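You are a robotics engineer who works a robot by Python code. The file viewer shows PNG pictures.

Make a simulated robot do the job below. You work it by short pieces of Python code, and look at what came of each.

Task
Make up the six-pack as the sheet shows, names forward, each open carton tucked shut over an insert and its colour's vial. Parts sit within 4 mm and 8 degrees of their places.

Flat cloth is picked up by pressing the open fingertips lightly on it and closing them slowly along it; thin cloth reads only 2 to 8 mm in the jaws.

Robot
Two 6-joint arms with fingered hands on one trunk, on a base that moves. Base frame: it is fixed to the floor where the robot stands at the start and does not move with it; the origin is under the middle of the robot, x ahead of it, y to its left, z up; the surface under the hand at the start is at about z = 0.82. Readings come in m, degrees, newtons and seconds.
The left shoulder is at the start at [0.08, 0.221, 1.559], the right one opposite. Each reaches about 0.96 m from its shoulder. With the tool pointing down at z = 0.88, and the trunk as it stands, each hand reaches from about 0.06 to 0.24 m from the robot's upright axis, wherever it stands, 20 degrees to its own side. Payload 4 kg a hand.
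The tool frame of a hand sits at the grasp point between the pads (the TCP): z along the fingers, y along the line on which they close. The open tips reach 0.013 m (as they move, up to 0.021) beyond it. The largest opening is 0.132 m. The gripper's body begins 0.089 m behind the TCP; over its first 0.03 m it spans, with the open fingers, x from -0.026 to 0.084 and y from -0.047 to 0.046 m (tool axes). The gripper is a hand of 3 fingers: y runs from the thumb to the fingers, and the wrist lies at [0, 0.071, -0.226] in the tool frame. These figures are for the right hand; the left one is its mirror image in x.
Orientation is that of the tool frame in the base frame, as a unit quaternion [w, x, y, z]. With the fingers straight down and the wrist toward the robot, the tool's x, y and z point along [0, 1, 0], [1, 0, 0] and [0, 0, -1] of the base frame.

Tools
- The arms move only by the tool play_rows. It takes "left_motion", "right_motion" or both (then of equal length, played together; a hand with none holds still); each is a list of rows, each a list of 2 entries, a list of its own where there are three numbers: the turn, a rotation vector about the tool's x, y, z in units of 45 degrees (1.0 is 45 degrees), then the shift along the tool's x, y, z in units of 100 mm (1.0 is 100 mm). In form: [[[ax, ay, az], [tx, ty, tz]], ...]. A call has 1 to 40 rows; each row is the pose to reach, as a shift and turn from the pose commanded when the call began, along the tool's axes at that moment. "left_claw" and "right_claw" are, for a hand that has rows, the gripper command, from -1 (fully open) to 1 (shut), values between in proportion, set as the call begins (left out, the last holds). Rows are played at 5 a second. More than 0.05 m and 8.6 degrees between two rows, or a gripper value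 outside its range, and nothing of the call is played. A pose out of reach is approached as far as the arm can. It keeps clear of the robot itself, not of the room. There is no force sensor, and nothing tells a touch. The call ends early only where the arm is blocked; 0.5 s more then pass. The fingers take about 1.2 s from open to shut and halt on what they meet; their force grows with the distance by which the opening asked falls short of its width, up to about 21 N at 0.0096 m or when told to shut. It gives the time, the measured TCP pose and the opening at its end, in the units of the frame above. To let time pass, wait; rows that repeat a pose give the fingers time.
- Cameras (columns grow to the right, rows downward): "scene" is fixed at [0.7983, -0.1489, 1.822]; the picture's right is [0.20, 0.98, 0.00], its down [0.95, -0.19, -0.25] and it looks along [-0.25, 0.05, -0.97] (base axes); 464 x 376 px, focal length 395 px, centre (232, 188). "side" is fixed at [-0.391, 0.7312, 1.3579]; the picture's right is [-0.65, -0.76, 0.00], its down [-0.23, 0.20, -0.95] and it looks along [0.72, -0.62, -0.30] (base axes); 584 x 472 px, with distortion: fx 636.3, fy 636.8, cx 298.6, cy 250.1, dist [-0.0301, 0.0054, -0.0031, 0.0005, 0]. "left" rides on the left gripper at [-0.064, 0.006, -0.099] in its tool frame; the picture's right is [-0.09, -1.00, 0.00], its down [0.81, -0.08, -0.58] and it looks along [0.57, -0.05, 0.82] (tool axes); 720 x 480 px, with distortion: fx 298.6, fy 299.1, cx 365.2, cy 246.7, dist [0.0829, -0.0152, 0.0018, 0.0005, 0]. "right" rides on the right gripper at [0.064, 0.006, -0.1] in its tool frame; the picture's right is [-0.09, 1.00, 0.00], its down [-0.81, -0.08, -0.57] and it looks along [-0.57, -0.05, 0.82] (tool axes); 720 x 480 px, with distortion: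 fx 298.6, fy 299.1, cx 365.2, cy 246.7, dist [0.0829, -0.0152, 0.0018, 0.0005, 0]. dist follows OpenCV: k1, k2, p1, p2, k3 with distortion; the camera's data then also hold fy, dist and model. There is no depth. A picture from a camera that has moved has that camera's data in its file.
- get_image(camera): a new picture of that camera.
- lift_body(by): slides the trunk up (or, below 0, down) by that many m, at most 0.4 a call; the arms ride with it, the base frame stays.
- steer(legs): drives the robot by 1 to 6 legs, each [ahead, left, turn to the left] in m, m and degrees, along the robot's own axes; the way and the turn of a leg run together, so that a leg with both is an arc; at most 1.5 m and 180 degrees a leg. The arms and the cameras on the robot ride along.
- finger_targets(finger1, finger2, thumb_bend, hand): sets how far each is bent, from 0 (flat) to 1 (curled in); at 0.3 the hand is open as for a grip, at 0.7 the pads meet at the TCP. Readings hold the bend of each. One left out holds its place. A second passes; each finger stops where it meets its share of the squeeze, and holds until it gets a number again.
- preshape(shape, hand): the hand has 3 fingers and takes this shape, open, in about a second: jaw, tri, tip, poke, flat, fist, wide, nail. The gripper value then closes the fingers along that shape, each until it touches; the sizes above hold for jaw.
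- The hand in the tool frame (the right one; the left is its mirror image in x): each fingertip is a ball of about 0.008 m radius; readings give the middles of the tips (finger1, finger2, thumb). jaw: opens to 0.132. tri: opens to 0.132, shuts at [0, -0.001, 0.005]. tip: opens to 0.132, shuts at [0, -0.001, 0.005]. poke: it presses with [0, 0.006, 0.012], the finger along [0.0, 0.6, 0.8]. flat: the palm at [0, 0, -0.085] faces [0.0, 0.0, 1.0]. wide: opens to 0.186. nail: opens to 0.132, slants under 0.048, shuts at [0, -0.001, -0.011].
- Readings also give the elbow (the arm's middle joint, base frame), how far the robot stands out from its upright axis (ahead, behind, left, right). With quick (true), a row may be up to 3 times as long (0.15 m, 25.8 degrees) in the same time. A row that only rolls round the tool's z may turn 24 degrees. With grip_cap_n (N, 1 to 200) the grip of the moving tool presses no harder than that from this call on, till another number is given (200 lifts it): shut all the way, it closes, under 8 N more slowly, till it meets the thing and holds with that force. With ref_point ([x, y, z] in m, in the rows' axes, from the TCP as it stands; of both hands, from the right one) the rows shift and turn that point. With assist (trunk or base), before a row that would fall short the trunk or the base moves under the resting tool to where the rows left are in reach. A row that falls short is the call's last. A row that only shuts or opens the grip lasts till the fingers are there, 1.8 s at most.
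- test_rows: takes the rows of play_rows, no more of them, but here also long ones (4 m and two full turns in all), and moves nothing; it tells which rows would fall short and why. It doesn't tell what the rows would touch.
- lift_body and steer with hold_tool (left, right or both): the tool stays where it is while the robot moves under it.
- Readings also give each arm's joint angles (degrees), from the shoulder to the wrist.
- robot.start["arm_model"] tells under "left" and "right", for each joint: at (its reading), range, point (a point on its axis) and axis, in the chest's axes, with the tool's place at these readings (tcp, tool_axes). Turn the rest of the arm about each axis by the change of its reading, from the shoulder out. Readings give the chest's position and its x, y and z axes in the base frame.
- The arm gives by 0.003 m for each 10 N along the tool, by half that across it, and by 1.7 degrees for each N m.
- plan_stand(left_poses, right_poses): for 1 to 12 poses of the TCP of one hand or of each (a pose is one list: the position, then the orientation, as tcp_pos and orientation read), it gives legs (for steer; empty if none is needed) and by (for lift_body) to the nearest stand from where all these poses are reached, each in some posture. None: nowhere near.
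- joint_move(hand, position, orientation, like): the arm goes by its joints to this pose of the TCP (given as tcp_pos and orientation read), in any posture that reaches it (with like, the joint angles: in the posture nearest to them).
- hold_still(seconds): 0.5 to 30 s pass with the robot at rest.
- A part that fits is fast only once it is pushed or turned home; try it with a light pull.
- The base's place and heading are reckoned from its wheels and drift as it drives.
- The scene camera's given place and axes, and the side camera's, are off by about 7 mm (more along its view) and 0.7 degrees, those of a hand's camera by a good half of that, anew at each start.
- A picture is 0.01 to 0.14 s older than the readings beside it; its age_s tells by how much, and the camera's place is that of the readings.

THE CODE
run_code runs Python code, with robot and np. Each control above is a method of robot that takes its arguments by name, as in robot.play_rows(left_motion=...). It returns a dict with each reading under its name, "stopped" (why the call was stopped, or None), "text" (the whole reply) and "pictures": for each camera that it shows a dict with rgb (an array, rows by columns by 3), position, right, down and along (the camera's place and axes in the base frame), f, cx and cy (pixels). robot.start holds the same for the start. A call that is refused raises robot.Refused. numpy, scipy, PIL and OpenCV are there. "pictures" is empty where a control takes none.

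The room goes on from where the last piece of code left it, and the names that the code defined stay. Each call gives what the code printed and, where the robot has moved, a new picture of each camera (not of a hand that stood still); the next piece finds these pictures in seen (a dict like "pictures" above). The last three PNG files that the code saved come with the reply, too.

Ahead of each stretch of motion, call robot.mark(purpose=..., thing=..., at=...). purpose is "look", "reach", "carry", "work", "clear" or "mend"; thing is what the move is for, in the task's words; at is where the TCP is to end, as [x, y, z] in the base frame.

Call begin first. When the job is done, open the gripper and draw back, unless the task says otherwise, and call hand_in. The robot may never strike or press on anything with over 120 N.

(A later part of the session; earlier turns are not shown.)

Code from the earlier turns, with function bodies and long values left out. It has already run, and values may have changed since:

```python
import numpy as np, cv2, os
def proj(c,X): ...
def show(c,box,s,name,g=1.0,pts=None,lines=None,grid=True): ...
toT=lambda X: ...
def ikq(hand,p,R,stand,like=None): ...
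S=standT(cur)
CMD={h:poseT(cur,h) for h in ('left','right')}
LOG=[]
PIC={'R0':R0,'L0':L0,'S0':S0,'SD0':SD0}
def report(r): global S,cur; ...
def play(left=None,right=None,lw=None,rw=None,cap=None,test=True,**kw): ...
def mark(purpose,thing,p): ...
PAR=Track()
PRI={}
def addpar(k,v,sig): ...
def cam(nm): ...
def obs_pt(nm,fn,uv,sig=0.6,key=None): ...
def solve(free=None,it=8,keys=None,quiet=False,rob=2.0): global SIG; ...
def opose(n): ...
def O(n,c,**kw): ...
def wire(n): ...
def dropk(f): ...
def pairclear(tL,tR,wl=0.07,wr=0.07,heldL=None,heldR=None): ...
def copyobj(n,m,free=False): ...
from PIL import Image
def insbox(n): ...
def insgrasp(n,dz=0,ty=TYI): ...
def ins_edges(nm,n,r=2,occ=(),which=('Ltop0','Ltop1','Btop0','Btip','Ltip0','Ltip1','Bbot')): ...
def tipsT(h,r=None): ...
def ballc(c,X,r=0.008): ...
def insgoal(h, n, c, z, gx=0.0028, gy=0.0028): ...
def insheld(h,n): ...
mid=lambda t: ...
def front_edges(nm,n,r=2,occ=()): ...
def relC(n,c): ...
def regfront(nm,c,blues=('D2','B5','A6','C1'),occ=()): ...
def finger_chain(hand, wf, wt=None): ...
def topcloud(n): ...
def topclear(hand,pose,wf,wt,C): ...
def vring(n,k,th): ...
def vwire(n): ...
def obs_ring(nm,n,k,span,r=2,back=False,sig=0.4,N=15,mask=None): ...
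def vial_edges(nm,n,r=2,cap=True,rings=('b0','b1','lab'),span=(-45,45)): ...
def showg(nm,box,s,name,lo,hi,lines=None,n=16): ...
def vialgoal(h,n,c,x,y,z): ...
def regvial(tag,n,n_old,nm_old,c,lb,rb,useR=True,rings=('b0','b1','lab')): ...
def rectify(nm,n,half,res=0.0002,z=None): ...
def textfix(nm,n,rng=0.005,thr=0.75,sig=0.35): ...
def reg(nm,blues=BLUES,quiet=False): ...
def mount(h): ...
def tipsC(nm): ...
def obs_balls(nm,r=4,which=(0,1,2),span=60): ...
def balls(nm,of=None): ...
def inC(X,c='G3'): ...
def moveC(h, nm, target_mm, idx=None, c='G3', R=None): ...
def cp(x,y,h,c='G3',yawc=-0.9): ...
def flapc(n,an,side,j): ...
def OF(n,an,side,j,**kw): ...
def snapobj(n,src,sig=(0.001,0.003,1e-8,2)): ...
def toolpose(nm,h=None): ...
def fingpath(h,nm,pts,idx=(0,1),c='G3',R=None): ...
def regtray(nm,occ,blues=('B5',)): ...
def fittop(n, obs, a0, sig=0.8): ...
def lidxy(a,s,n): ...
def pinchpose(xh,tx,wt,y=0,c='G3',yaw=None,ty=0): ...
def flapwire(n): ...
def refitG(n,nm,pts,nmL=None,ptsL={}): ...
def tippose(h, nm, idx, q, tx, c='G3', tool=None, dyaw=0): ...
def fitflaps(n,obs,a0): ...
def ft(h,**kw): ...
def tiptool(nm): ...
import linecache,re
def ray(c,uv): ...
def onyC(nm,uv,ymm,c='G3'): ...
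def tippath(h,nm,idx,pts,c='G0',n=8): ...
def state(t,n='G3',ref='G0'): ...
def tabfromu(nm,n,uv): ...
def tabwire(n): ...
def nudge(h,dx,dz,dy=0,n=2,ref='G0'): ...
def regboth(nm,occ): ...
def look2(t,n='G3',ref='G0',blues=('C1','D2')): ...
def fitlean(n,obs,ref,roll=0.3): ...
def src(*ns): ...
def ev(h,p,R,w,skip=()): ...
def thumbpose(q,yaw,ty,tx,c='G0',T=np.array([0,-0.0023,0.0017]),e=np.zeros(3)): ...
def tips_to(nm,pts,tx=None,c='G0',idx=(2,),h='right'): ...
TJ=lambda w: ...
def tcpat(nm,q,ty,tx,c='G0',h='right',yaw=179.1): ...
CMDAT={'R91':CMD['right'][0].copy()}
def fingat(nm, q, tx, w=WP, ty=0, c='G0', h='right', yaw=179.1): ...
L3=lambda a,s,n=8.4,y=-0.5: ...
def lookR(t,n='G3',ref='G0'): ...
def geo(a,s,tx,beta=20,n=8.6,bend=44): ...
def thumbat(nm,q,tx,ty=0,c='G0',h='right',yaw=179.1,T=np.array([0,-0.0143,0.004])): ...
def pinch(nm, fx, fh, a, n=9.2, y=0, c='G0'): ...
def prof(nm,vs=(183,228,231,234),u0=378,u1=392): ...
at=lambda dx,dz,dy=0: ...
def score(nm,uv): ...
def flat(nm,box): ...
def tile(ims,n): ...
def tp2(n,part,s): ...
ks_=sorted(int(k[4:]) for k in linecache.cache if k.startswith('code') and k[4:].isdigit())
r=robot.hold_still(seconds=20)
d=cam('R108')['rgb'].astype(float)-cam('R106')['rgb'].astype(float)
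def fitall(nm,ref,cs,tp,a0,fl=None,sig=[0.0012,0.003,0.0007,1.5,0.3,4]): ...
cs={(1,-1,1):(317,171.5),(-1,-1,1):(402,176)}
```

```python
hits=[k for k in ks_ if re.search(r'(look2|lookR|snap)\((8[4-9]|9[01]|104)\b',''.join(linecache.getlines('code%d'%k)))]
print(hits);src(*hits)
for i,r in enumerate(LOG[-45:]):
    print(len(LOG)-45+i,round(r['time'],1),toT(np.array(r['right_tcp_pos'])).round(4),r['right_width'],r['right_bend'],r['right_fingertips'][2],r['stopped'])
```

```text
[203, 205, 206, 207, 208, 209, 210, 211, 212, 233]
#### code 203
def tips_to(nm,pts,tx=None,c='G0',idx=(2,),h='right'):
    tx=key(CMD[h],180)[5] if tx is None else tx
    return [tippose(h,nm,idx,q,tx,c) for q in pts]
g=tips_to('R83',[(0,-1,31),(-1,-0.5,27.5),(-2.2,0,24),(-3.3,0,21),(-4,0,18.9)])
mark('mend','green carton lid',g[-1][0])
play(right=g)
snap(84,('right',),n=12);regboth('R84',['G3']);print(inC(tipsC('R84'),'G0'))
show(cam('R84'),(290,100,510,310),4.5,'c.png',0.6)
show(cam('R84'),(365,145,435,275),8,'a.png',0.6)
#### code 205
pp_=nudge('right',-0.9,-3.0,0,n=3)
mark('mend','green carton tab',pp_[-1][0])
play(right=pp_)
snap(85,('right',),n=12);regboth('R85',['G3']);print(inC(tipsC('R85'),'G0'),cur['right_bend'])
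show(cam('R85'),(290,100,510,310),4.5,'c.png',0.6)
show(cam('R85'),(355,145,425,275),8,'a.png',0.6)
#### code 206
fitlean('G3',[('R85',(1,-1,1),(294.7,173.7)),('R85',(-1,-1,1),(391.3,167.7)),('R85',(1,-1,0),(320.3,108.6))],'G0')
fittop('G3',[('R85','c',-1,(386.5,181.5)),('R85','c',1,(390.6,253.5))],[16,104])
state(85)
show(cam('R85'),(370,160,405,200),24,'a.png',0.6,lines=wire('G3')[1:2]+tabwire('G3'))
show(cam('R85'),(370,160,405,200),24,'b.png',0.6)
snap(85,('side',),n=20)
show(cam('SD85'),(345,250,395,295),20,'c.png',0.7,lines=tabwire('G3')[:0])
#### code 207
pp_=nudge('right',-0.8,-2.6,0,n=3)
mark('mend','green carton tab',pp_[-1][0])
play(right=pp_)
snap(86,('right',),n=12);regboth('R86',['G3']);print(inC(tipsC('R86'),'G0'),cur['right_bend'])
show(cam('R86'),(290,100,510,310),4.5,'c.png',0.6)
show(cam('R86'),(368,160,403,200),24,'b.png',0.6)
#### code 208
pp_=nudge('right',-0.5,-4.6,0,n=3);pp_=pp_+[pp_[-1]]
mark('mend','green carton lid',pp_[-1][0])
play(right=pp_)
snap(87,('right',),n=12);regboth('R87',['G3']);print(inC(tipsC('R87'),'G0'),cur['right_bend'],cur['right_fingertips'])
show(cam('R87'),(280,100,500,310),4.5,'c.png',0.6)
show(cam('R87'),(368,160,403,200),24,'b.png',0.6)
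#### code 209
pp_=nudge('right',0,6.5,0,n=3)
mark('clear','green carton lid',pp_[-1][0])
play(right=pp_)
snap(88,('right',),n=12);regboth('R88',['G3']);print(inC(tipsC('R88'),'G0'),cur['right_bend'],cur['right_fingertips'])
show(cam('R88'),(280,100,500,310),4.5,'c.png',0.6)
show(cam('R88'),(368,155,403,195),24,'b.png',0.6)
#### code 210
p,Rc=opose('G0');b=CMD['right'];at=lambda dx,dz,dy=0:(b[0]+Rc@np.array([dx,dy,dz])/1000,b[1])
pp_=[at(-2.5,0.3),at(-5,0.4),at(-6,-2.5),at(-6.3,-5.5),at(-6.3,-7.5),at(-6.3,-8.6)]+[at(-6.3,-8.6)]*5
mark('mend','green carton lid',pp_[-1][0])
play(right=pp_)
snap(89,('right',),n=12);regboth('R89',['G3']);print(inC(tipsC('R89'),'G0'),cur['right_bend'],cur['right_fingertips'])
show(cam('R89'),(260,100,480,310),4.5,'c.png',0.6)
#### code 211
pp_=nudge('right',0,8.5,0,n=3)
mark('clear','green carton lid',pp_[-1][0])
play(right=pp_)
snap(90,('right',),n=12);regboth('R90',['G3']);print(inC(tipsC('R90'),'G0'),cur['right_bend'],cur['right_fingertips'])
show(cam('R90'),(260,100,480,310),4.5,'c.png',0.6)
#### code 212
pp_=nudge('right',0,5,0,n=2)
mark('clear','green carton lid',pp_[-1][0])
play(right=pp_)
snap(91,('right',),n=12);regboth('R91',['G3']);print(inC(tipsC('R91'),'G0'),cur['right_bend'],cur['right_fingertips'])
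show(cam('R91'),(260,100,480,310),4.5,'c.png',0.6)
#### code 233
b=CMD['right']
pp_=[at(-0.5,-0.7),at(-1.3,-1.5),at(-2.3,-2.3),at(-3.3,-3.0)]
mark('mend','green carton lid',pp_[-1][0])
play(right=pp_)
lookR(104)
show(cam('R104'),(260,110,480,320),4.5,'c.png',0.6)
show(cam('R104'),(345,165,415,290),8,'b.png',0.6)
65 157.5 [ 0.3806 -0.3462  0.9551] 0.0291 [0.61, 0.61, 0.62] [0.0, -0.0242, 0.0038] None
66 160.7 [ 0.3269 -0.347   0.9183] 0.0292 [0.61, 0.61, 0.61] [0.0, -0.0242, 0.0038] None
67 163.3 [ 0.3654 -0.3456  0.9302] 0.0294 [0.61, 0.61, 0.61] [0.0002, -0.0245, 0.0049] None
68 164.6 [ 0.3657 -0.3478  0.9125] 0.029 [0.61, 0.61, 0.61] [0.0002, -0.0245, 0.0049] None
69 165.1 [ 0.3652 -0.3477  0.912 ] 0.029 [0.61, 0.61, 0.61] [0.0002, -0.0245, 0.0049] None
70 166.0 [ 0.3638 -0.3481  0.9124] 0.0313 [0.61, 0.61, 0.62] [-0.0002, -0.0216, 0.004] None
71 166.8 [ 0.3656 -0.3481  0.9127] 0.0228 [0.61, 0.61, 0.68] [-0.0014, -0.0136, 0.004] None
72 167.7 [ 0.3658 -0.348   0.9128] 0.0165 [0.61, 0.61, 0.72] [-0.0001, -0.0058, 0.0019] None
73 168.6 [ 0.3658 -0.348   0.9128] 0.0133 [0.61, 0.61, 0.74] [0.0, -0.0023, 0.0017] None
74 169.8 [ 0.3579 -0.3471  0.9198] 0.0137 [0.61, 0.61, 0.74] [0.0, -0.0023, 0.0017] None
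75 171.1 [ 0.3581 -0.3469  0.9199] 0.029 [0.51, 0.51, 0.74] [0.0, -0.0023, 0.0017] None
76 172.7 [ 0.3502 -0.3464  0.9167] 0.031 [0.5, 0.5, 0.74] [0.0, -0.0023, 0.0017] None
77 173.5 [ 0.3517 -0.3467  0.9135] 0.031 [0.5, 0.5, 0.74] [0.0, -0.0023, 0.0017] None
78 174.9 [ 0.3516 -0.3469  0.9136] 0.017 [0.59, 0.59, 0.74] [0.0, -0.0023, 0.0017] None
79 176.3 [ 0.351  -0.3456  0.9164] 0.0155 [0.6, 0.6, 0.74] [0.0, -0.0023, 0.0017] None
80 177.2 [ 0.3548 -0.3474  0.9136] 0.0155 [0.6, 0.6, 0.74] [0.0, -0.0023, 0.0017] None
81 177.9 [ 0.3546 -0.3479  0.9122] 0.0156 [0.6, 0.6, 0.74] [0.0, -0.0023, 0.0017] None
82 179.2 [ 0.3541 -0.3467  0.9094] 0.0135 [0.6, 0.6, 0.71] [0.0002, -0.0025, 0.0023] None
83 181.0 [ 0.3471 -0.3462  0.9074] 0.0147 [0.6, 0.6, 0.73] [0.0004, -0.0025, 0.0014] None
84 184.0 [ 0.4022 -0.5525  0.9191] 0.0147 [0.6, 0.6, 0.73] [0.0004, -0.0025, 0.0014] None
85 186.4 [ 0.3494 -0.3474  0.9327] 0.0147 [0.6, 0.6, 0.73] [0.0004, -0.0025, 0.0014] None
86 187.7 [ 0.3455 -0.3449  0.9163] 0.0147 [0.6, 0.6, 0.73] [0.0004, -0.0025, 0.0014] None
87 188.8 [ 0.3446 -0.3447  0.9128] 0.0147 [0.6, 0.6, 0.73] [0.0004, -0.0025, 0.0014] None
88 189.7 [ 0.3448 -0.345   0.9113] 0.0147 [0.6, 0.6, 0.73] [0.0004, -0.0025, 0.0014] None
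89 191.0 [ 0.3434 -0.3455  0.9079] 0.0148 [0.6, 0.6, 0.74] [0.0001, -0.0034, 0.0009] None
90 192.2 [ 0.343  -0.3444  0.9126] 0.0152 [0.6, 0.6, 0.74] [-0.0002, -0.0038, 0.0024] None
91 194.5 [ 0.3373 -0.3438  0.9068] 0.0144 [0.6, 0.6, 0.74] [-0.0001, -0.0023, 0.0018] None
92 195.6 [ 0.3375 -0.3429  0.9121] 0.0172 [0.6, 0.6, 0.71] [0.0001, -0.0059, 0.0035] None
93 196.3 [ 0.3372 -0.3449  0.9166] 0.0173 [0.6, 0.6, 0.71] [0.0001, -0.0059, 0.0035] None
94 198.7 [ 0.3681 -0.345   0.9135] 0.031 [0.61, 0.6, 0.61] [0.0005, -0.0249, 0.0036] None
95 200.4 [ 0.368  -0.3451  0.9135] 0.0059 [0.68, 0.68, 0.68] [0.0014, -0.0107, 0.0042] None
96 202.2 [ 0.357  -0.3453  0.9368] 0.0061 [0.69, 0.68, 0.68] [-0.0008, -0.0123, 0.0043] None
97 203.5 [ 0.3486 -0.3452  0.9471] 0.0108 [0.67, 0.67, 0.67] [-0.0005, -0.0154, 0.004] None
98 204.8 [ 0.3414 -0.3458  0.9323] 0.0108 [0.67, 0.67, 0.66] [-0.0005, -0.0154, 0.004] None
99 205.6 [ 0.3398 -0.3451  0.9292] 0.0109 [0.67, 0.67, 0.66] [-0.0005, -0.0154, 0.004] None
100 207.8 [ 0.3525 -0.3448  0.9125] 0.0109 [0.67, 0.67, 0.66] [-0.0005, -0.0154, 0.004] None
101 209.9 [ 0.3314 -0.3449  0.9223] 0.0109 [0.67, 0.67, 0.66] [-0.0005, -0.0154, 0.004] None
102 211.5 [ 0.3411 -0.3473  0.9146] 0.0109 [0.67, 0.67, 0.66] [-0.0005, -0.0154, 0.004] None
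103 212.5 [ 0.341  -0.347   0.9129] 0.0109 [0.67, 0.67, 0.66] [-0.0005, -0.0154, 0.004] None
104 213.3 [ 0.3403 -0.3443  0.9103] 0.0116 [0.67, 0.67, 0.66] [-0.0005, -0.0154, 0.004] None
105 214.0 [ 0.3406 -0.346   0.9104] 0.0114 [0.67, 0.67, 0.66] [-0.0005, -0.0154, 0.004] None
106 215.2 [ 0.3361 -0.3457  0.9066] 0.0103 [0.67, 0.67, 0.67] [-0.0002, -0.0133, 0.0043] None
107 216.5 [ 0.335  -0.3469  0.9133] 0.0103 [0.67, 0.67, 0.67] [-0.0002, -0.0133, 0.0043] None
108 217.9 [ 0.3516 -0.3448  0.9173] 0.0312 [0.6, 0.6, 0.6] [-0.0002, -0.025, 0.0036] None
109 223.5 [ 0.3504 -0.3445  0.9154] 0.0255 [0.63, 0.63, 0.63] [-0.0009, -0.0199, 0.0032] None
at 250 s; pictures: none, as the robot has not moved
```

```python
TT=np.array([0,-0.025,0.0036])
CMDAT['R108']=CMD['right'][0].copy()
qs=[(16.5,-0.5,25),(11,-0.5,26.5),(5,-0.5,26),(0,-0.5,23.5),(-3.5,-0.5,19.5),(-5.5,-0.5,15.5),(-6.5,-0.5,12)]
txs=[18,18,17.5,17,16,15,15]
g=[thumbat('R108',q,tx,T=TT) for q,tx in zip(qs,txs)]
for q in qs:
    v=np.array([18.95-q[0],q[2]]);D=np.hypot(*v);print(q,'lid',round(np.degrees(np.arctan2(v[1],v[0])-np.arcsin(9.2/D)),1),'s',round(np.sqrt(D*D-9.2**2),1))
print(ikq('right',*g[-1],S).round(0),pairclear([CMD['left']],g[-1:],0.092,0.032))
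print([(np.round((x[0]-CMD['right'][0])*1000,1)) for x in g])
mark('mend','green carton lid',g[-1][0])
play(right=g,rw=0.032,cap=20)
lookR(109)
show(cam('R109'),(250,110,470,320),4.5,'c.png',0.6)
```

```text
(16.5, -0.5, 25) lid 62.9 s 23.4
(11, -0.5, 26.5) lid 53.9 s 26.1
(5, -0.5, 26) lid 43.6 s 28.0
(0, -0.5, 23.5) lid 33.4 s 28.8
(-3.5, -0.5, 19.5) lid 23.0 s 28.3
(-5.5, -0.5, 15.5) lid 13.8 s 27.4
(-6.5, -0.5, 12) lid 6.2 s 26.6
[ -65.  -28.  107.  -51.  -45. -112.] [0.148]
[array([-6.3, -1.1,  0.9]), array([-11.8,  -1. ,   2.4]), array([-17.8,  -0.9,   2.1]), array([-22.8,  -0.9,  -0.1]), array([-26.4,  -0.8,  -3.7]), array([-28.4,  -0.8,  -7.3]), array([-29.4,  -0.8, -10.8])]
t 252.0 stopped None stand [  0.0668  -0.2351 -23.8      1.559 ]
  left [ 0.4499 -0.1221  0.8855] err mm [-1.3 -1.2 -1.5] deg [0.47 0.05 0.02] w 0.0915 q [  -2.2  -30.8  109.   -28.1  -45.9 -143.1]
  right [ 0.322  -0.3451  0.9053] err mm [ 0.8 -0.9 -0.8] deg [-0.12 -0.23  0.02] w 0.0311 q [ -65.2  -26.7  105.7  -51.3  -45.  -111.4]
cost 29 blocks 7 bad []
R109 [-0.84  0.01 -0.81  0.03 -0.01  0.19]
[[-53.5 -12.7  -1.9]
 [-52.4  11.3  -1.8]
 [ -6.2  -1.   11.7]] [0.6, 0.6, 0.61] [[0.012, 0.0242, 0.0049], [-0.0116, 0.0233, 0.0055], [0.0003, -0.0249, 0.0045]]
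at 252 s; pictures: scene, right, side, c.png
```

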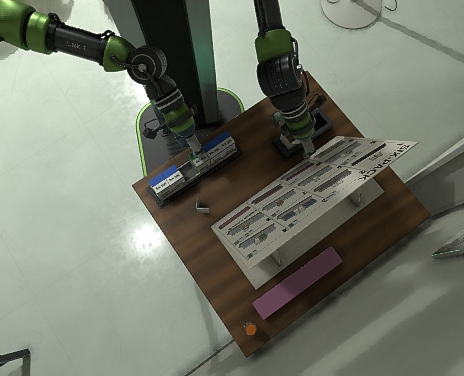

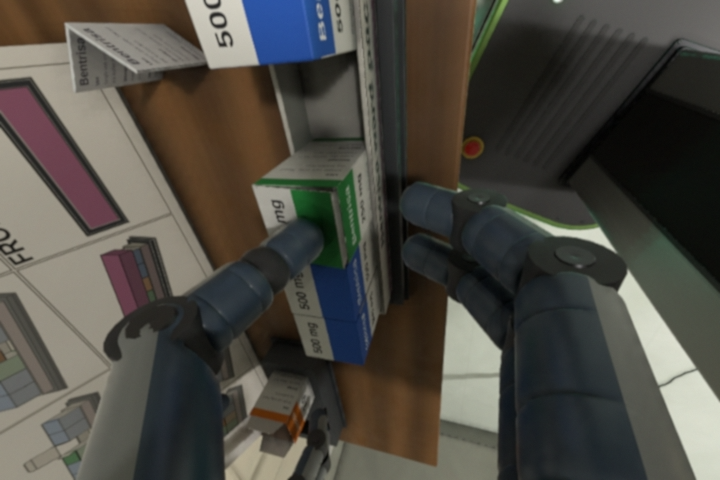

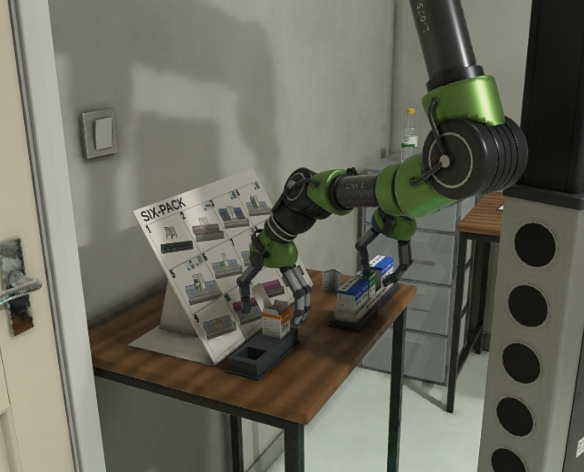

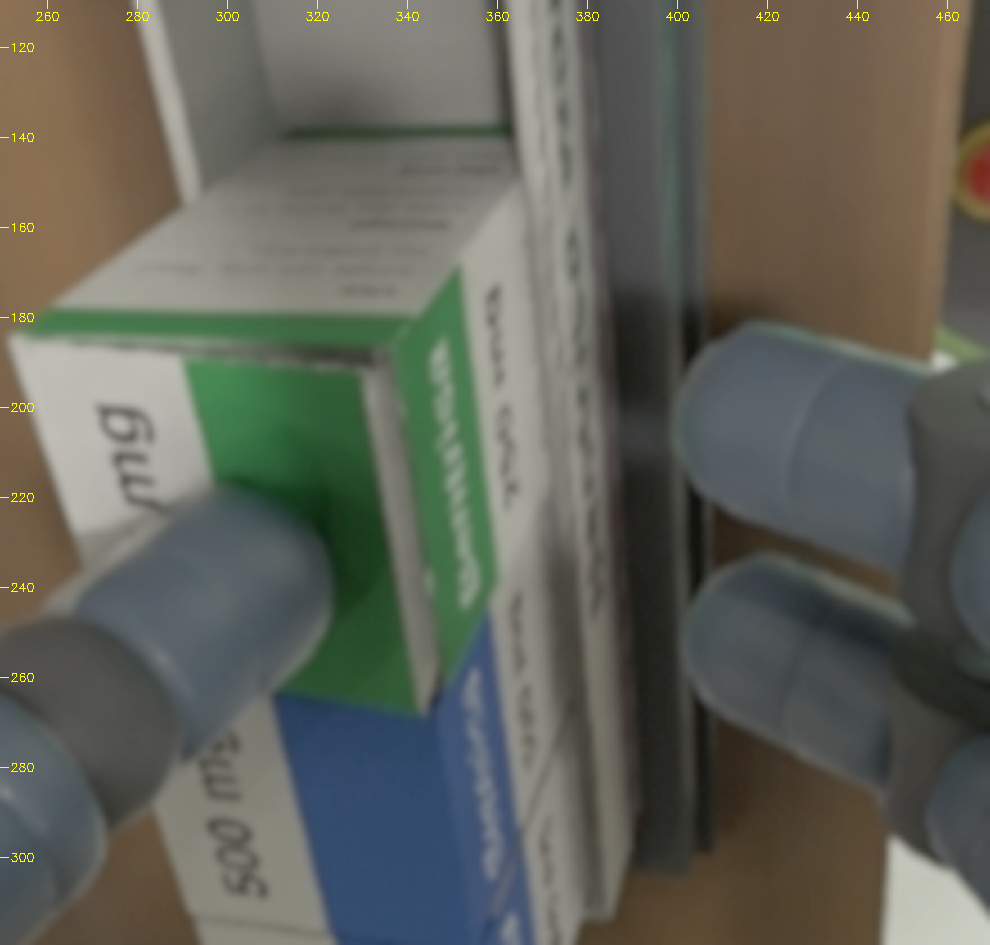

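```python
n=fitall('R109','G0',{(1,-1,1):(251.5,184),(-1,-1,1):(336.3,185.7),(1,-1,0):(311,139)},{('c',-1):(329.5,192),('c',1):(344,269)},[6,101])
show(cam('R109'),(240,125,380,280),6.5,'c.png',0.6,lines=wire(n)+tabwire(n))
```

```text
cost 2 blocks 5 bad []
R109 angles [  8.7 101.   30.   30. ] [ 0.8 30.  30.  30. ] lean -1.3 rim [-1.3 -0.1 -0.4] tip [-17.7  -0.   -5.6] balls [[-52.3, -12.2, -0.4], [-51.1, 11.8, -0.3], [-4.7, -0.8, 12.2]]
at 252 s; pictures: c.png
```

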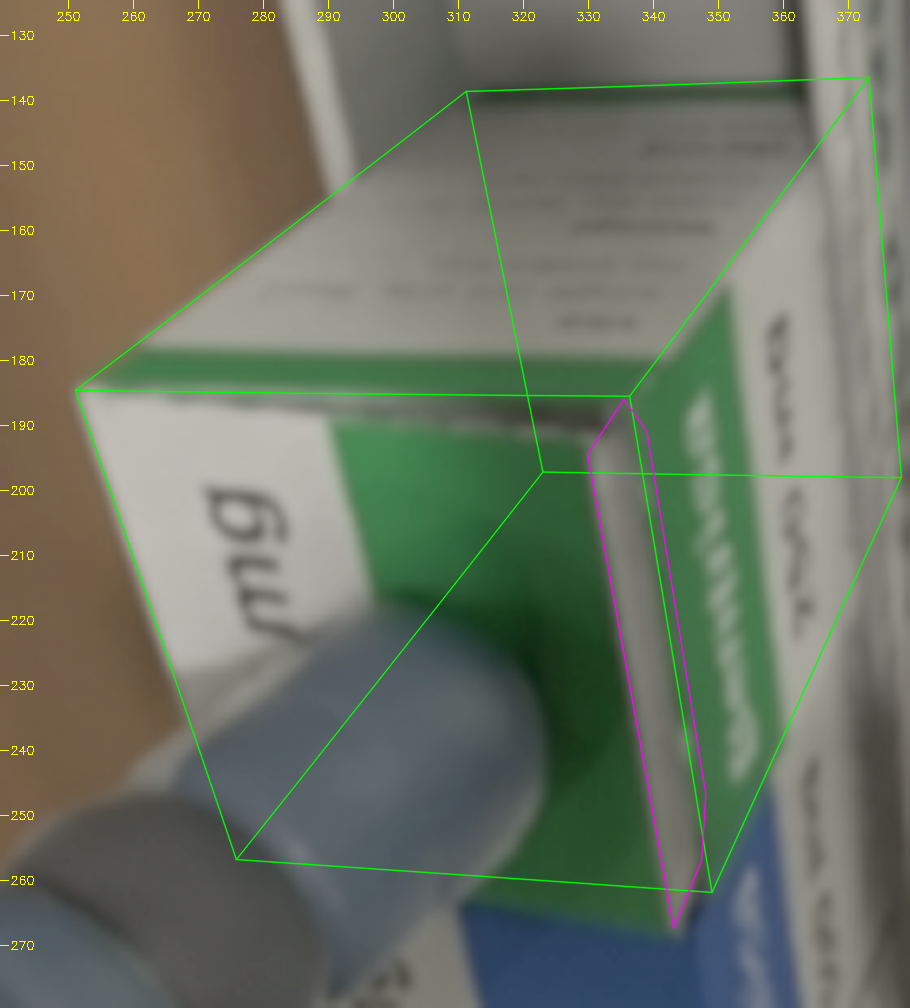

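```python
p,Rc=opose('G0');b=CMD['right'];at=lambda dx,dz,dy=0:(b[0]+Rc@np.array([dx,dy,dz])/1000,b[1])
pp_=[at(0.3,-2),at(0.6,-4),at(0.8,-5.7),at(0.8,-7.2)]
mark('work','green carton lid',pp_[-1][0])
play(right=pp_)
lookR(110)
show(cam('R110'),(240,110,460,320),4.5,'c.png',0.6)
```

```text
t 253.1 stopped None stand [  0.0668  -0.2351 -23.8      1.5592]
  left [ 0.449  -0.1198  0.8856] err mm [-2.2  1.2 -1.4] deg [0.47 0.05 0.02] w 0.0915 q [  -2.2  -30.8  108.9  -28.1  -45.8 -143.1]
  right [ 0.3235 -0.3461  0.9019] err mm [ 1.5 -1.8  3. ] deg [-0.13 -0.66  0.05] w 0.0322 q [ -64.9  -26.5  104.7  -52.2  -44.1 -110.5]
cost 43 blocks 6 bad []
R110 [-1.62  0.76 -0.12  0.01  0.01  0.19]
[[-51.8 -13.1  -5.2]
 [-50.9  10.9  -5. ]
 [ -5.3  -1.2   8.7]] [0.6, 0.6, 0.6] [[0.012, 0.0242, 0.0049], [-0.0116, 0.0233, 0.0055], [0.0004, -0.0243, 0.0044]]
at 253 s; pictures: scene, right, side, c.png
```

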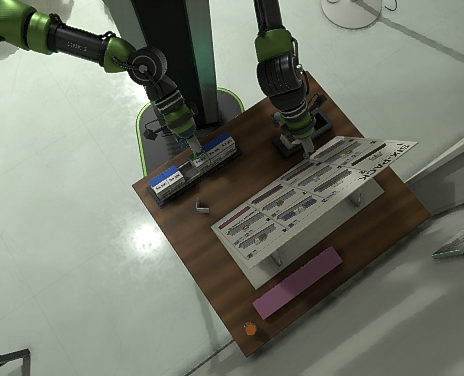

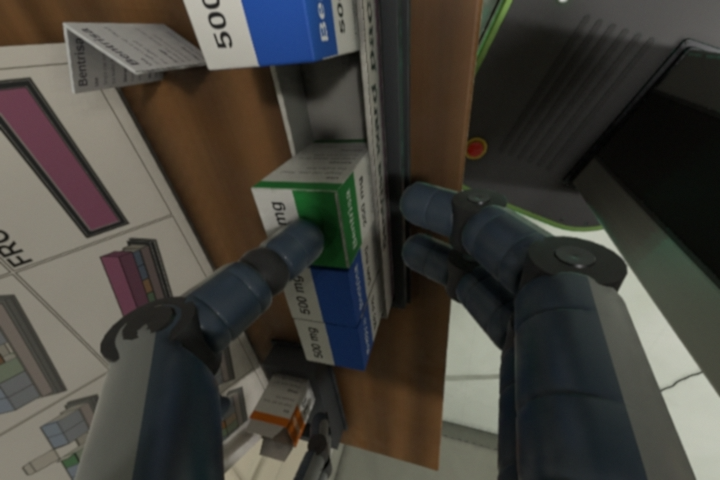

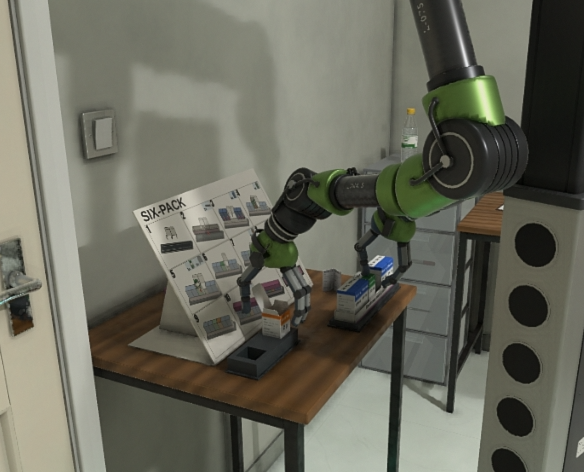

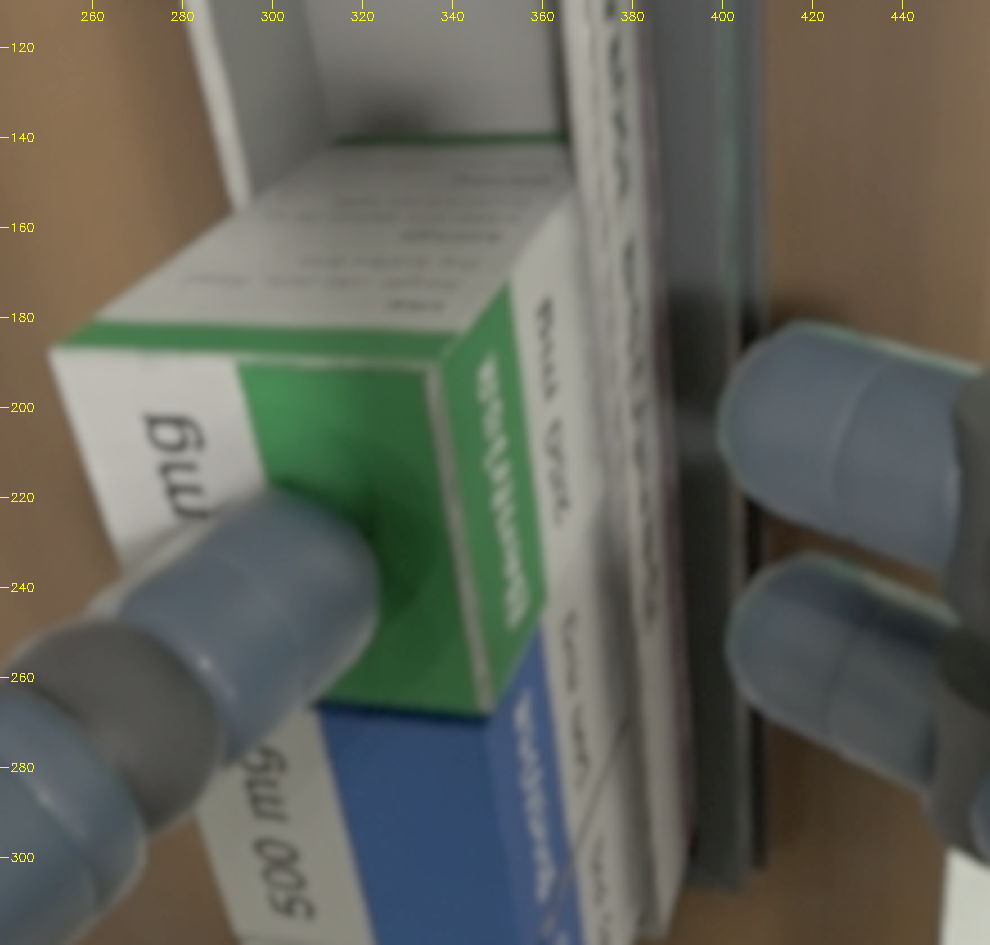

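```python
n=fitall('R110','G0',{(1,-1,1):(250,186.3),(-1,-1,1):(337.3,190),(1,-1,0):(312,140.5)},{('c',-1):(334,192),('c',1):(346.3,268)},[1,101])
Image.fromarray(tile([show(cam(nm),(320,175,365,280),10,None,0.6) for nm in ('R109','R110')]+[show(cam('R110'),(320,175,365,280),10,None,0.6,lines=wire(n))],3)).save('a.png')
show(cam('R110'),(245,175,345,205),14,'b.png',0.6)
```

```text
cost 3 blocks 5 bad []
R110 angles [  2.4 101.   30.   30. ] [ 0.8 30.  30.  30. ] lean -1.2 rim [-0.6 -0.2 -0.4] tip [-16.9  -0.   -9.5] balls [[-51.3, -13.1, -3.7], [-50.4, 10.9, -3.7], [-4.5, -1.0, 9.2]]
at 253 s; pictures: a.png, b.png
```

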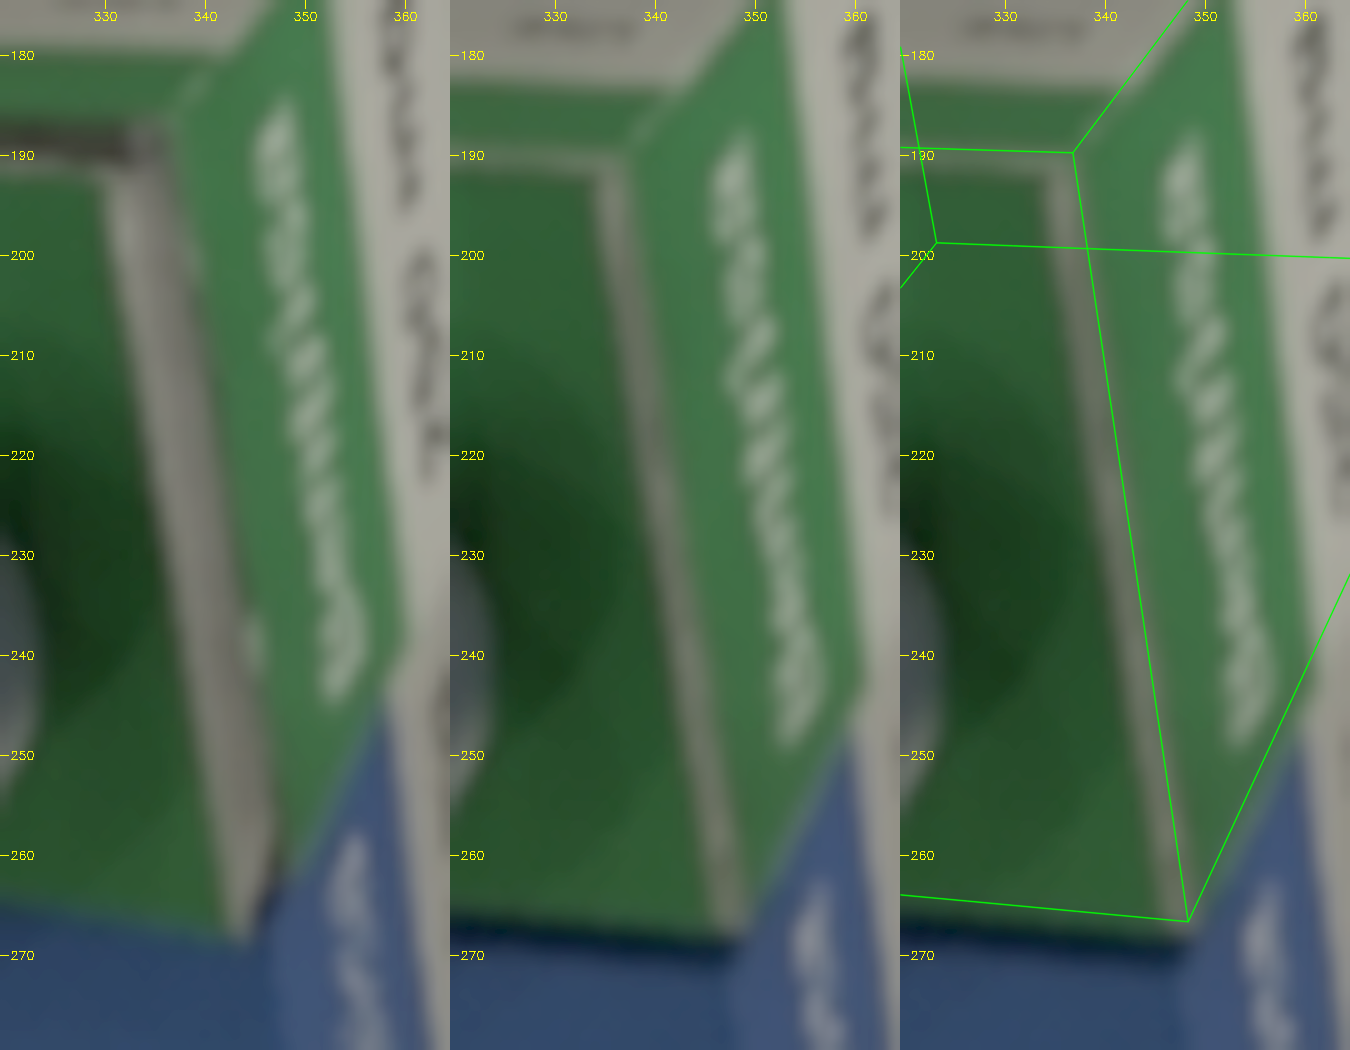

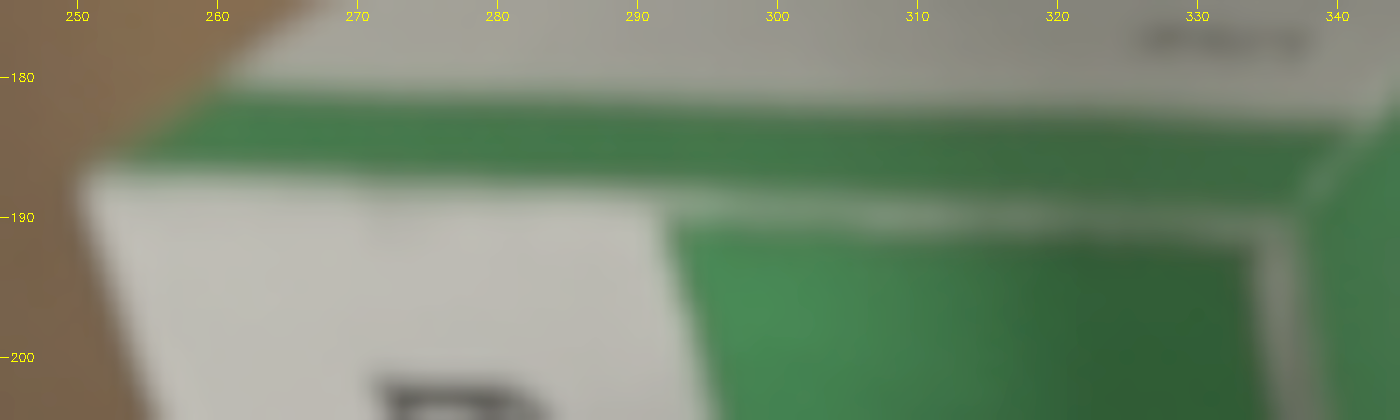

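```python
r=robot.hold_still(seconds=8)
pp_=[at(0.8,-4),at(0.8,-1.5),at(0.8,0.5)]
mark('clear','green carton lid',pp_[-1][0])
play(right=pp_)
lookR(111)
show(cam('R111'),(240,110,460,320),4.5,'c.png',0.6)
```

```text
t 262.2 stopped None stand [  0.0669  -0.2352 -23.8      1.5589]
  left [ 0.4495 -0.1199  0.8857] err mm [-1.7  1.1 -1.3] deg [0.47 0.05 0.02] w 0.0915 q [  -2.2  -30.8  109.   -28.1  -45.9 -143.1]
  right [ 0.3246 -0.345   0.9061] err mm [ 2.6 -0.7 -0.5] deg [-0.18 -0.13  0.01] w 0.03 q [ -64.8  -26.5  105.7  -50.9  -44.9 -112.1]
cost 35 blocks 6 bad []
R111 [-1.22  0.05  0.98  0.04  0.04  0.04]
[[-50.9 -12.5  -1. ]
 [-49.8  11.5  -0.9]
 [ -3.9  -0.7  12.6]] [0.6, 0.6, 0.61] [[0.012, 0.0242, 0.0049], [-0.0116, 0.0233, 0.0055], [0.0005, -0.0246, 0.0049]]
at 262 s; pictures: scene, right, side, c.png
```

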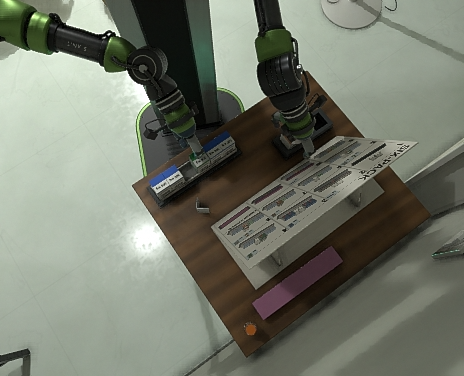

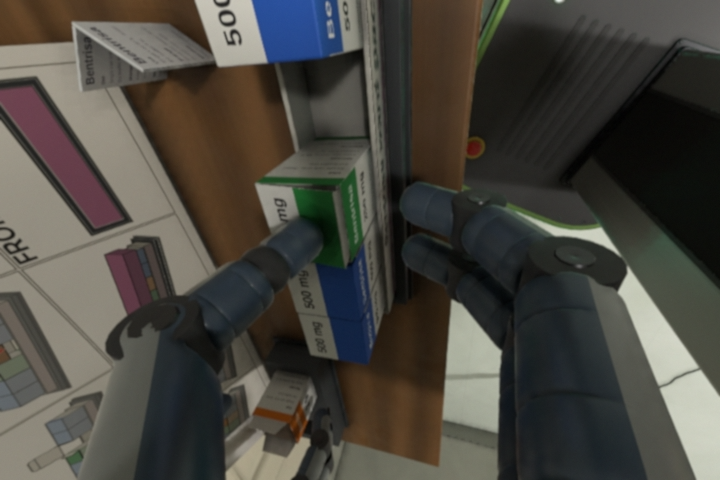

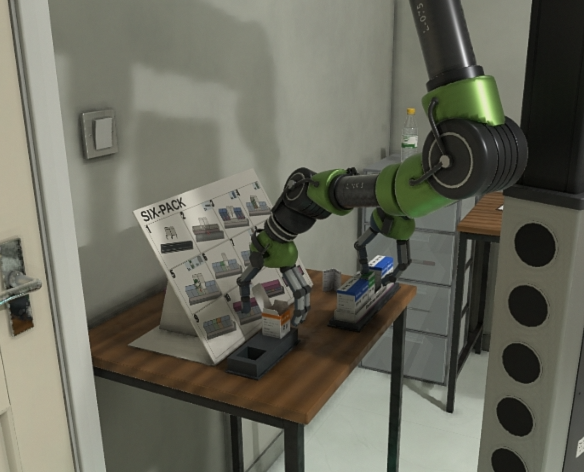

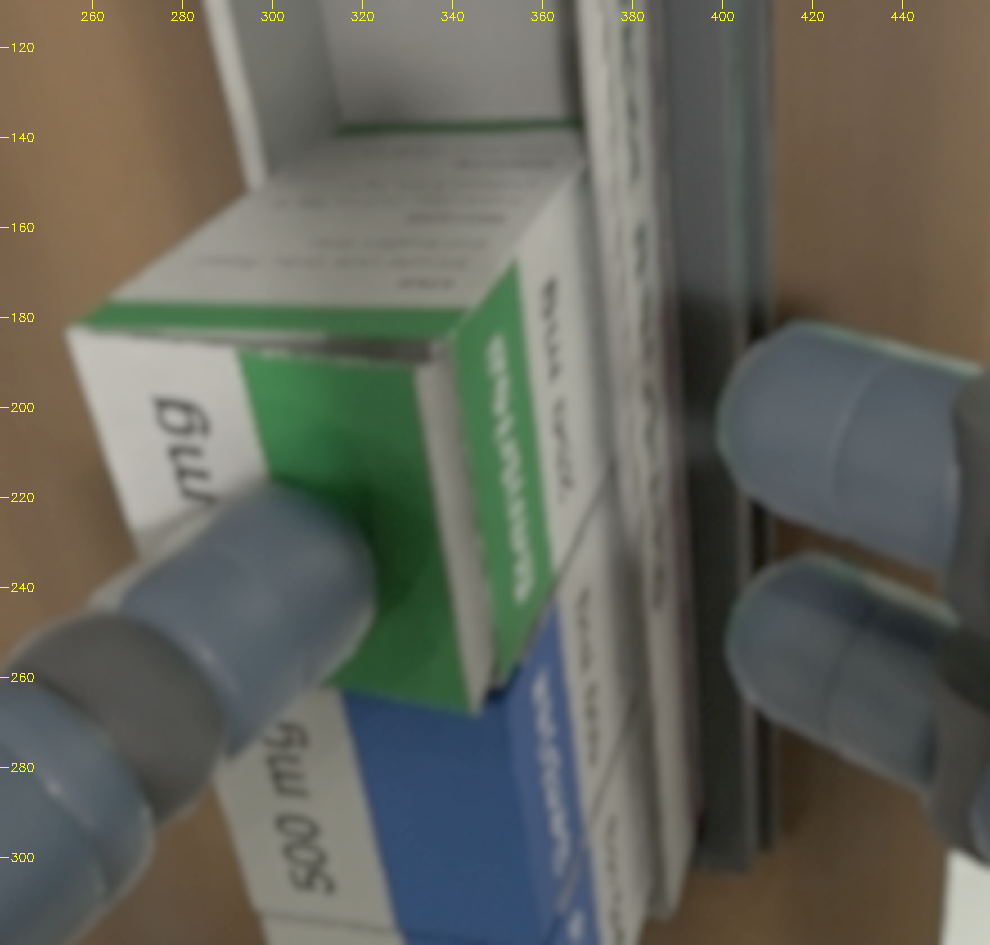

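```python
nms=[n for n in PIC if n[0]=='R' and n[1:].isdigit() and 66<=int(n[1:])<=82];print(nms)
for n in nms:
    try: print(n,inC(tipsC(n),'G0').tolist())
    except Exception as e: print(n,e)
ims=[]
for n in nms:
    u=proj(cam(n),[opose('G0')[0]+[0,0,0.078]])[0]
    im=show(cam(n),(u[0]-90,u[1]-80,u[0]+90,u[1]+80),2.2,None,0.6,grid=False);cv2.putText(im,n,(5,20),0,0.6,(255,255,0),2);ims.append(im)
Image.fromarray(tile(ims[:9],3)).save('a.png');Image.fromarray(tile(ims[9:],3)).save('b.png')
hits=[k for k in ks_ if re.search(r'(look2|lookR|snap)\((6[7-9]|7[0-9]|8[0-3])\b',''.join(linecache.getlines('code%d'%k)))]
print(hits)
```

```text
['R66', 'R67', 'R68', 'R69', 'R70', 'R71', 'R72', 'R73', 'R74', 'R75', 'R76', 'R77', 'R78', 'R79', 'R80', 'R81', 'R82']
R66 [[-11.2, -12.1, 28.5], [-11.2, 11.9, 28.4], [36.4, -0.5, 29.1]]
R67 [[-9.2, -14.1, 7.5], [-9.4, 9.9, 7.4], [37.1, -2.1, 18.1]]
R68 [[-9.7, -14.0, 7.0], [-9.9, 10.0, 6.9], [36.6, -2.0, 17.6]]
R69 [[-8.7, -14.0, 7.3], [-9.2, 10.0, 7.1], [33.7, -2.0, 16.9]]
R70 [[-8.7, -13.6, 7.1], [-9.4, 10.4, 6.9], [26.6, -1.6, 15.4]]
R71 [[-8.6, -13.6, 7.0], [-9.3, 10.4, 6.8], [18.7, -1.6, 15.8]]
R72 [[-8.6, -13.5, 7.1], [-9.3, 10.5, 6.9], [15.2, -1.5, 15.5]]
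R73 [[-17.6, -13.9, 14.6], [-18.3, 10.1, 14.4], [6.2, -1.9, 23.0]]
R74 [[-33.4, -13.8, 11.4], [-33.4, 10.2, 11.4], [6.3, -1.8, 23.1]]
R75 [[-43.2, -13.5, 15.8], [-42.8, 10.5, 15.6], [0.4, -1.5, 18.7]]
R76 [[-29.5, -13.0, 14.0], [-28.7, 11.0, 13.9], [-0.1, -1.2, 16.2]]
R77 [[-26.2, -13.0, 12.1], [-26.6, 11.0, 12.1], [0.1, -1.1, 18.5]]
R78 [[-22.4, -13.6, 10.0], [-22.9, 10.4, 9.8], [3.8, -1.7, 16.4]]
R79 [[-22.6, -14.1, 8.4], [-23.0, 9.9, 8.2], [3.7, -2.1, 14.9]]
R80 [[-22.9, -13.8, 5.1], [-23.0, 10.2, 4.9], [2.9, -1.8, 10.9]]
R81 [[-29.8, -14.3, 4.8], [-31.9, 9.7, 4.4], [-4.0, -2.3, 10.7]]
R82 [[27.8, -197.2, 15.7], [41.7, -178.1, 20.5], [54.8, -206.2, 21.6]]
[155, 156, 157, 159, 160, 161, 167, 168, 171, 173, 175, 178, 180, 182, 184, 199, 202]
at 262 s; pictures: a.png, b.png
```

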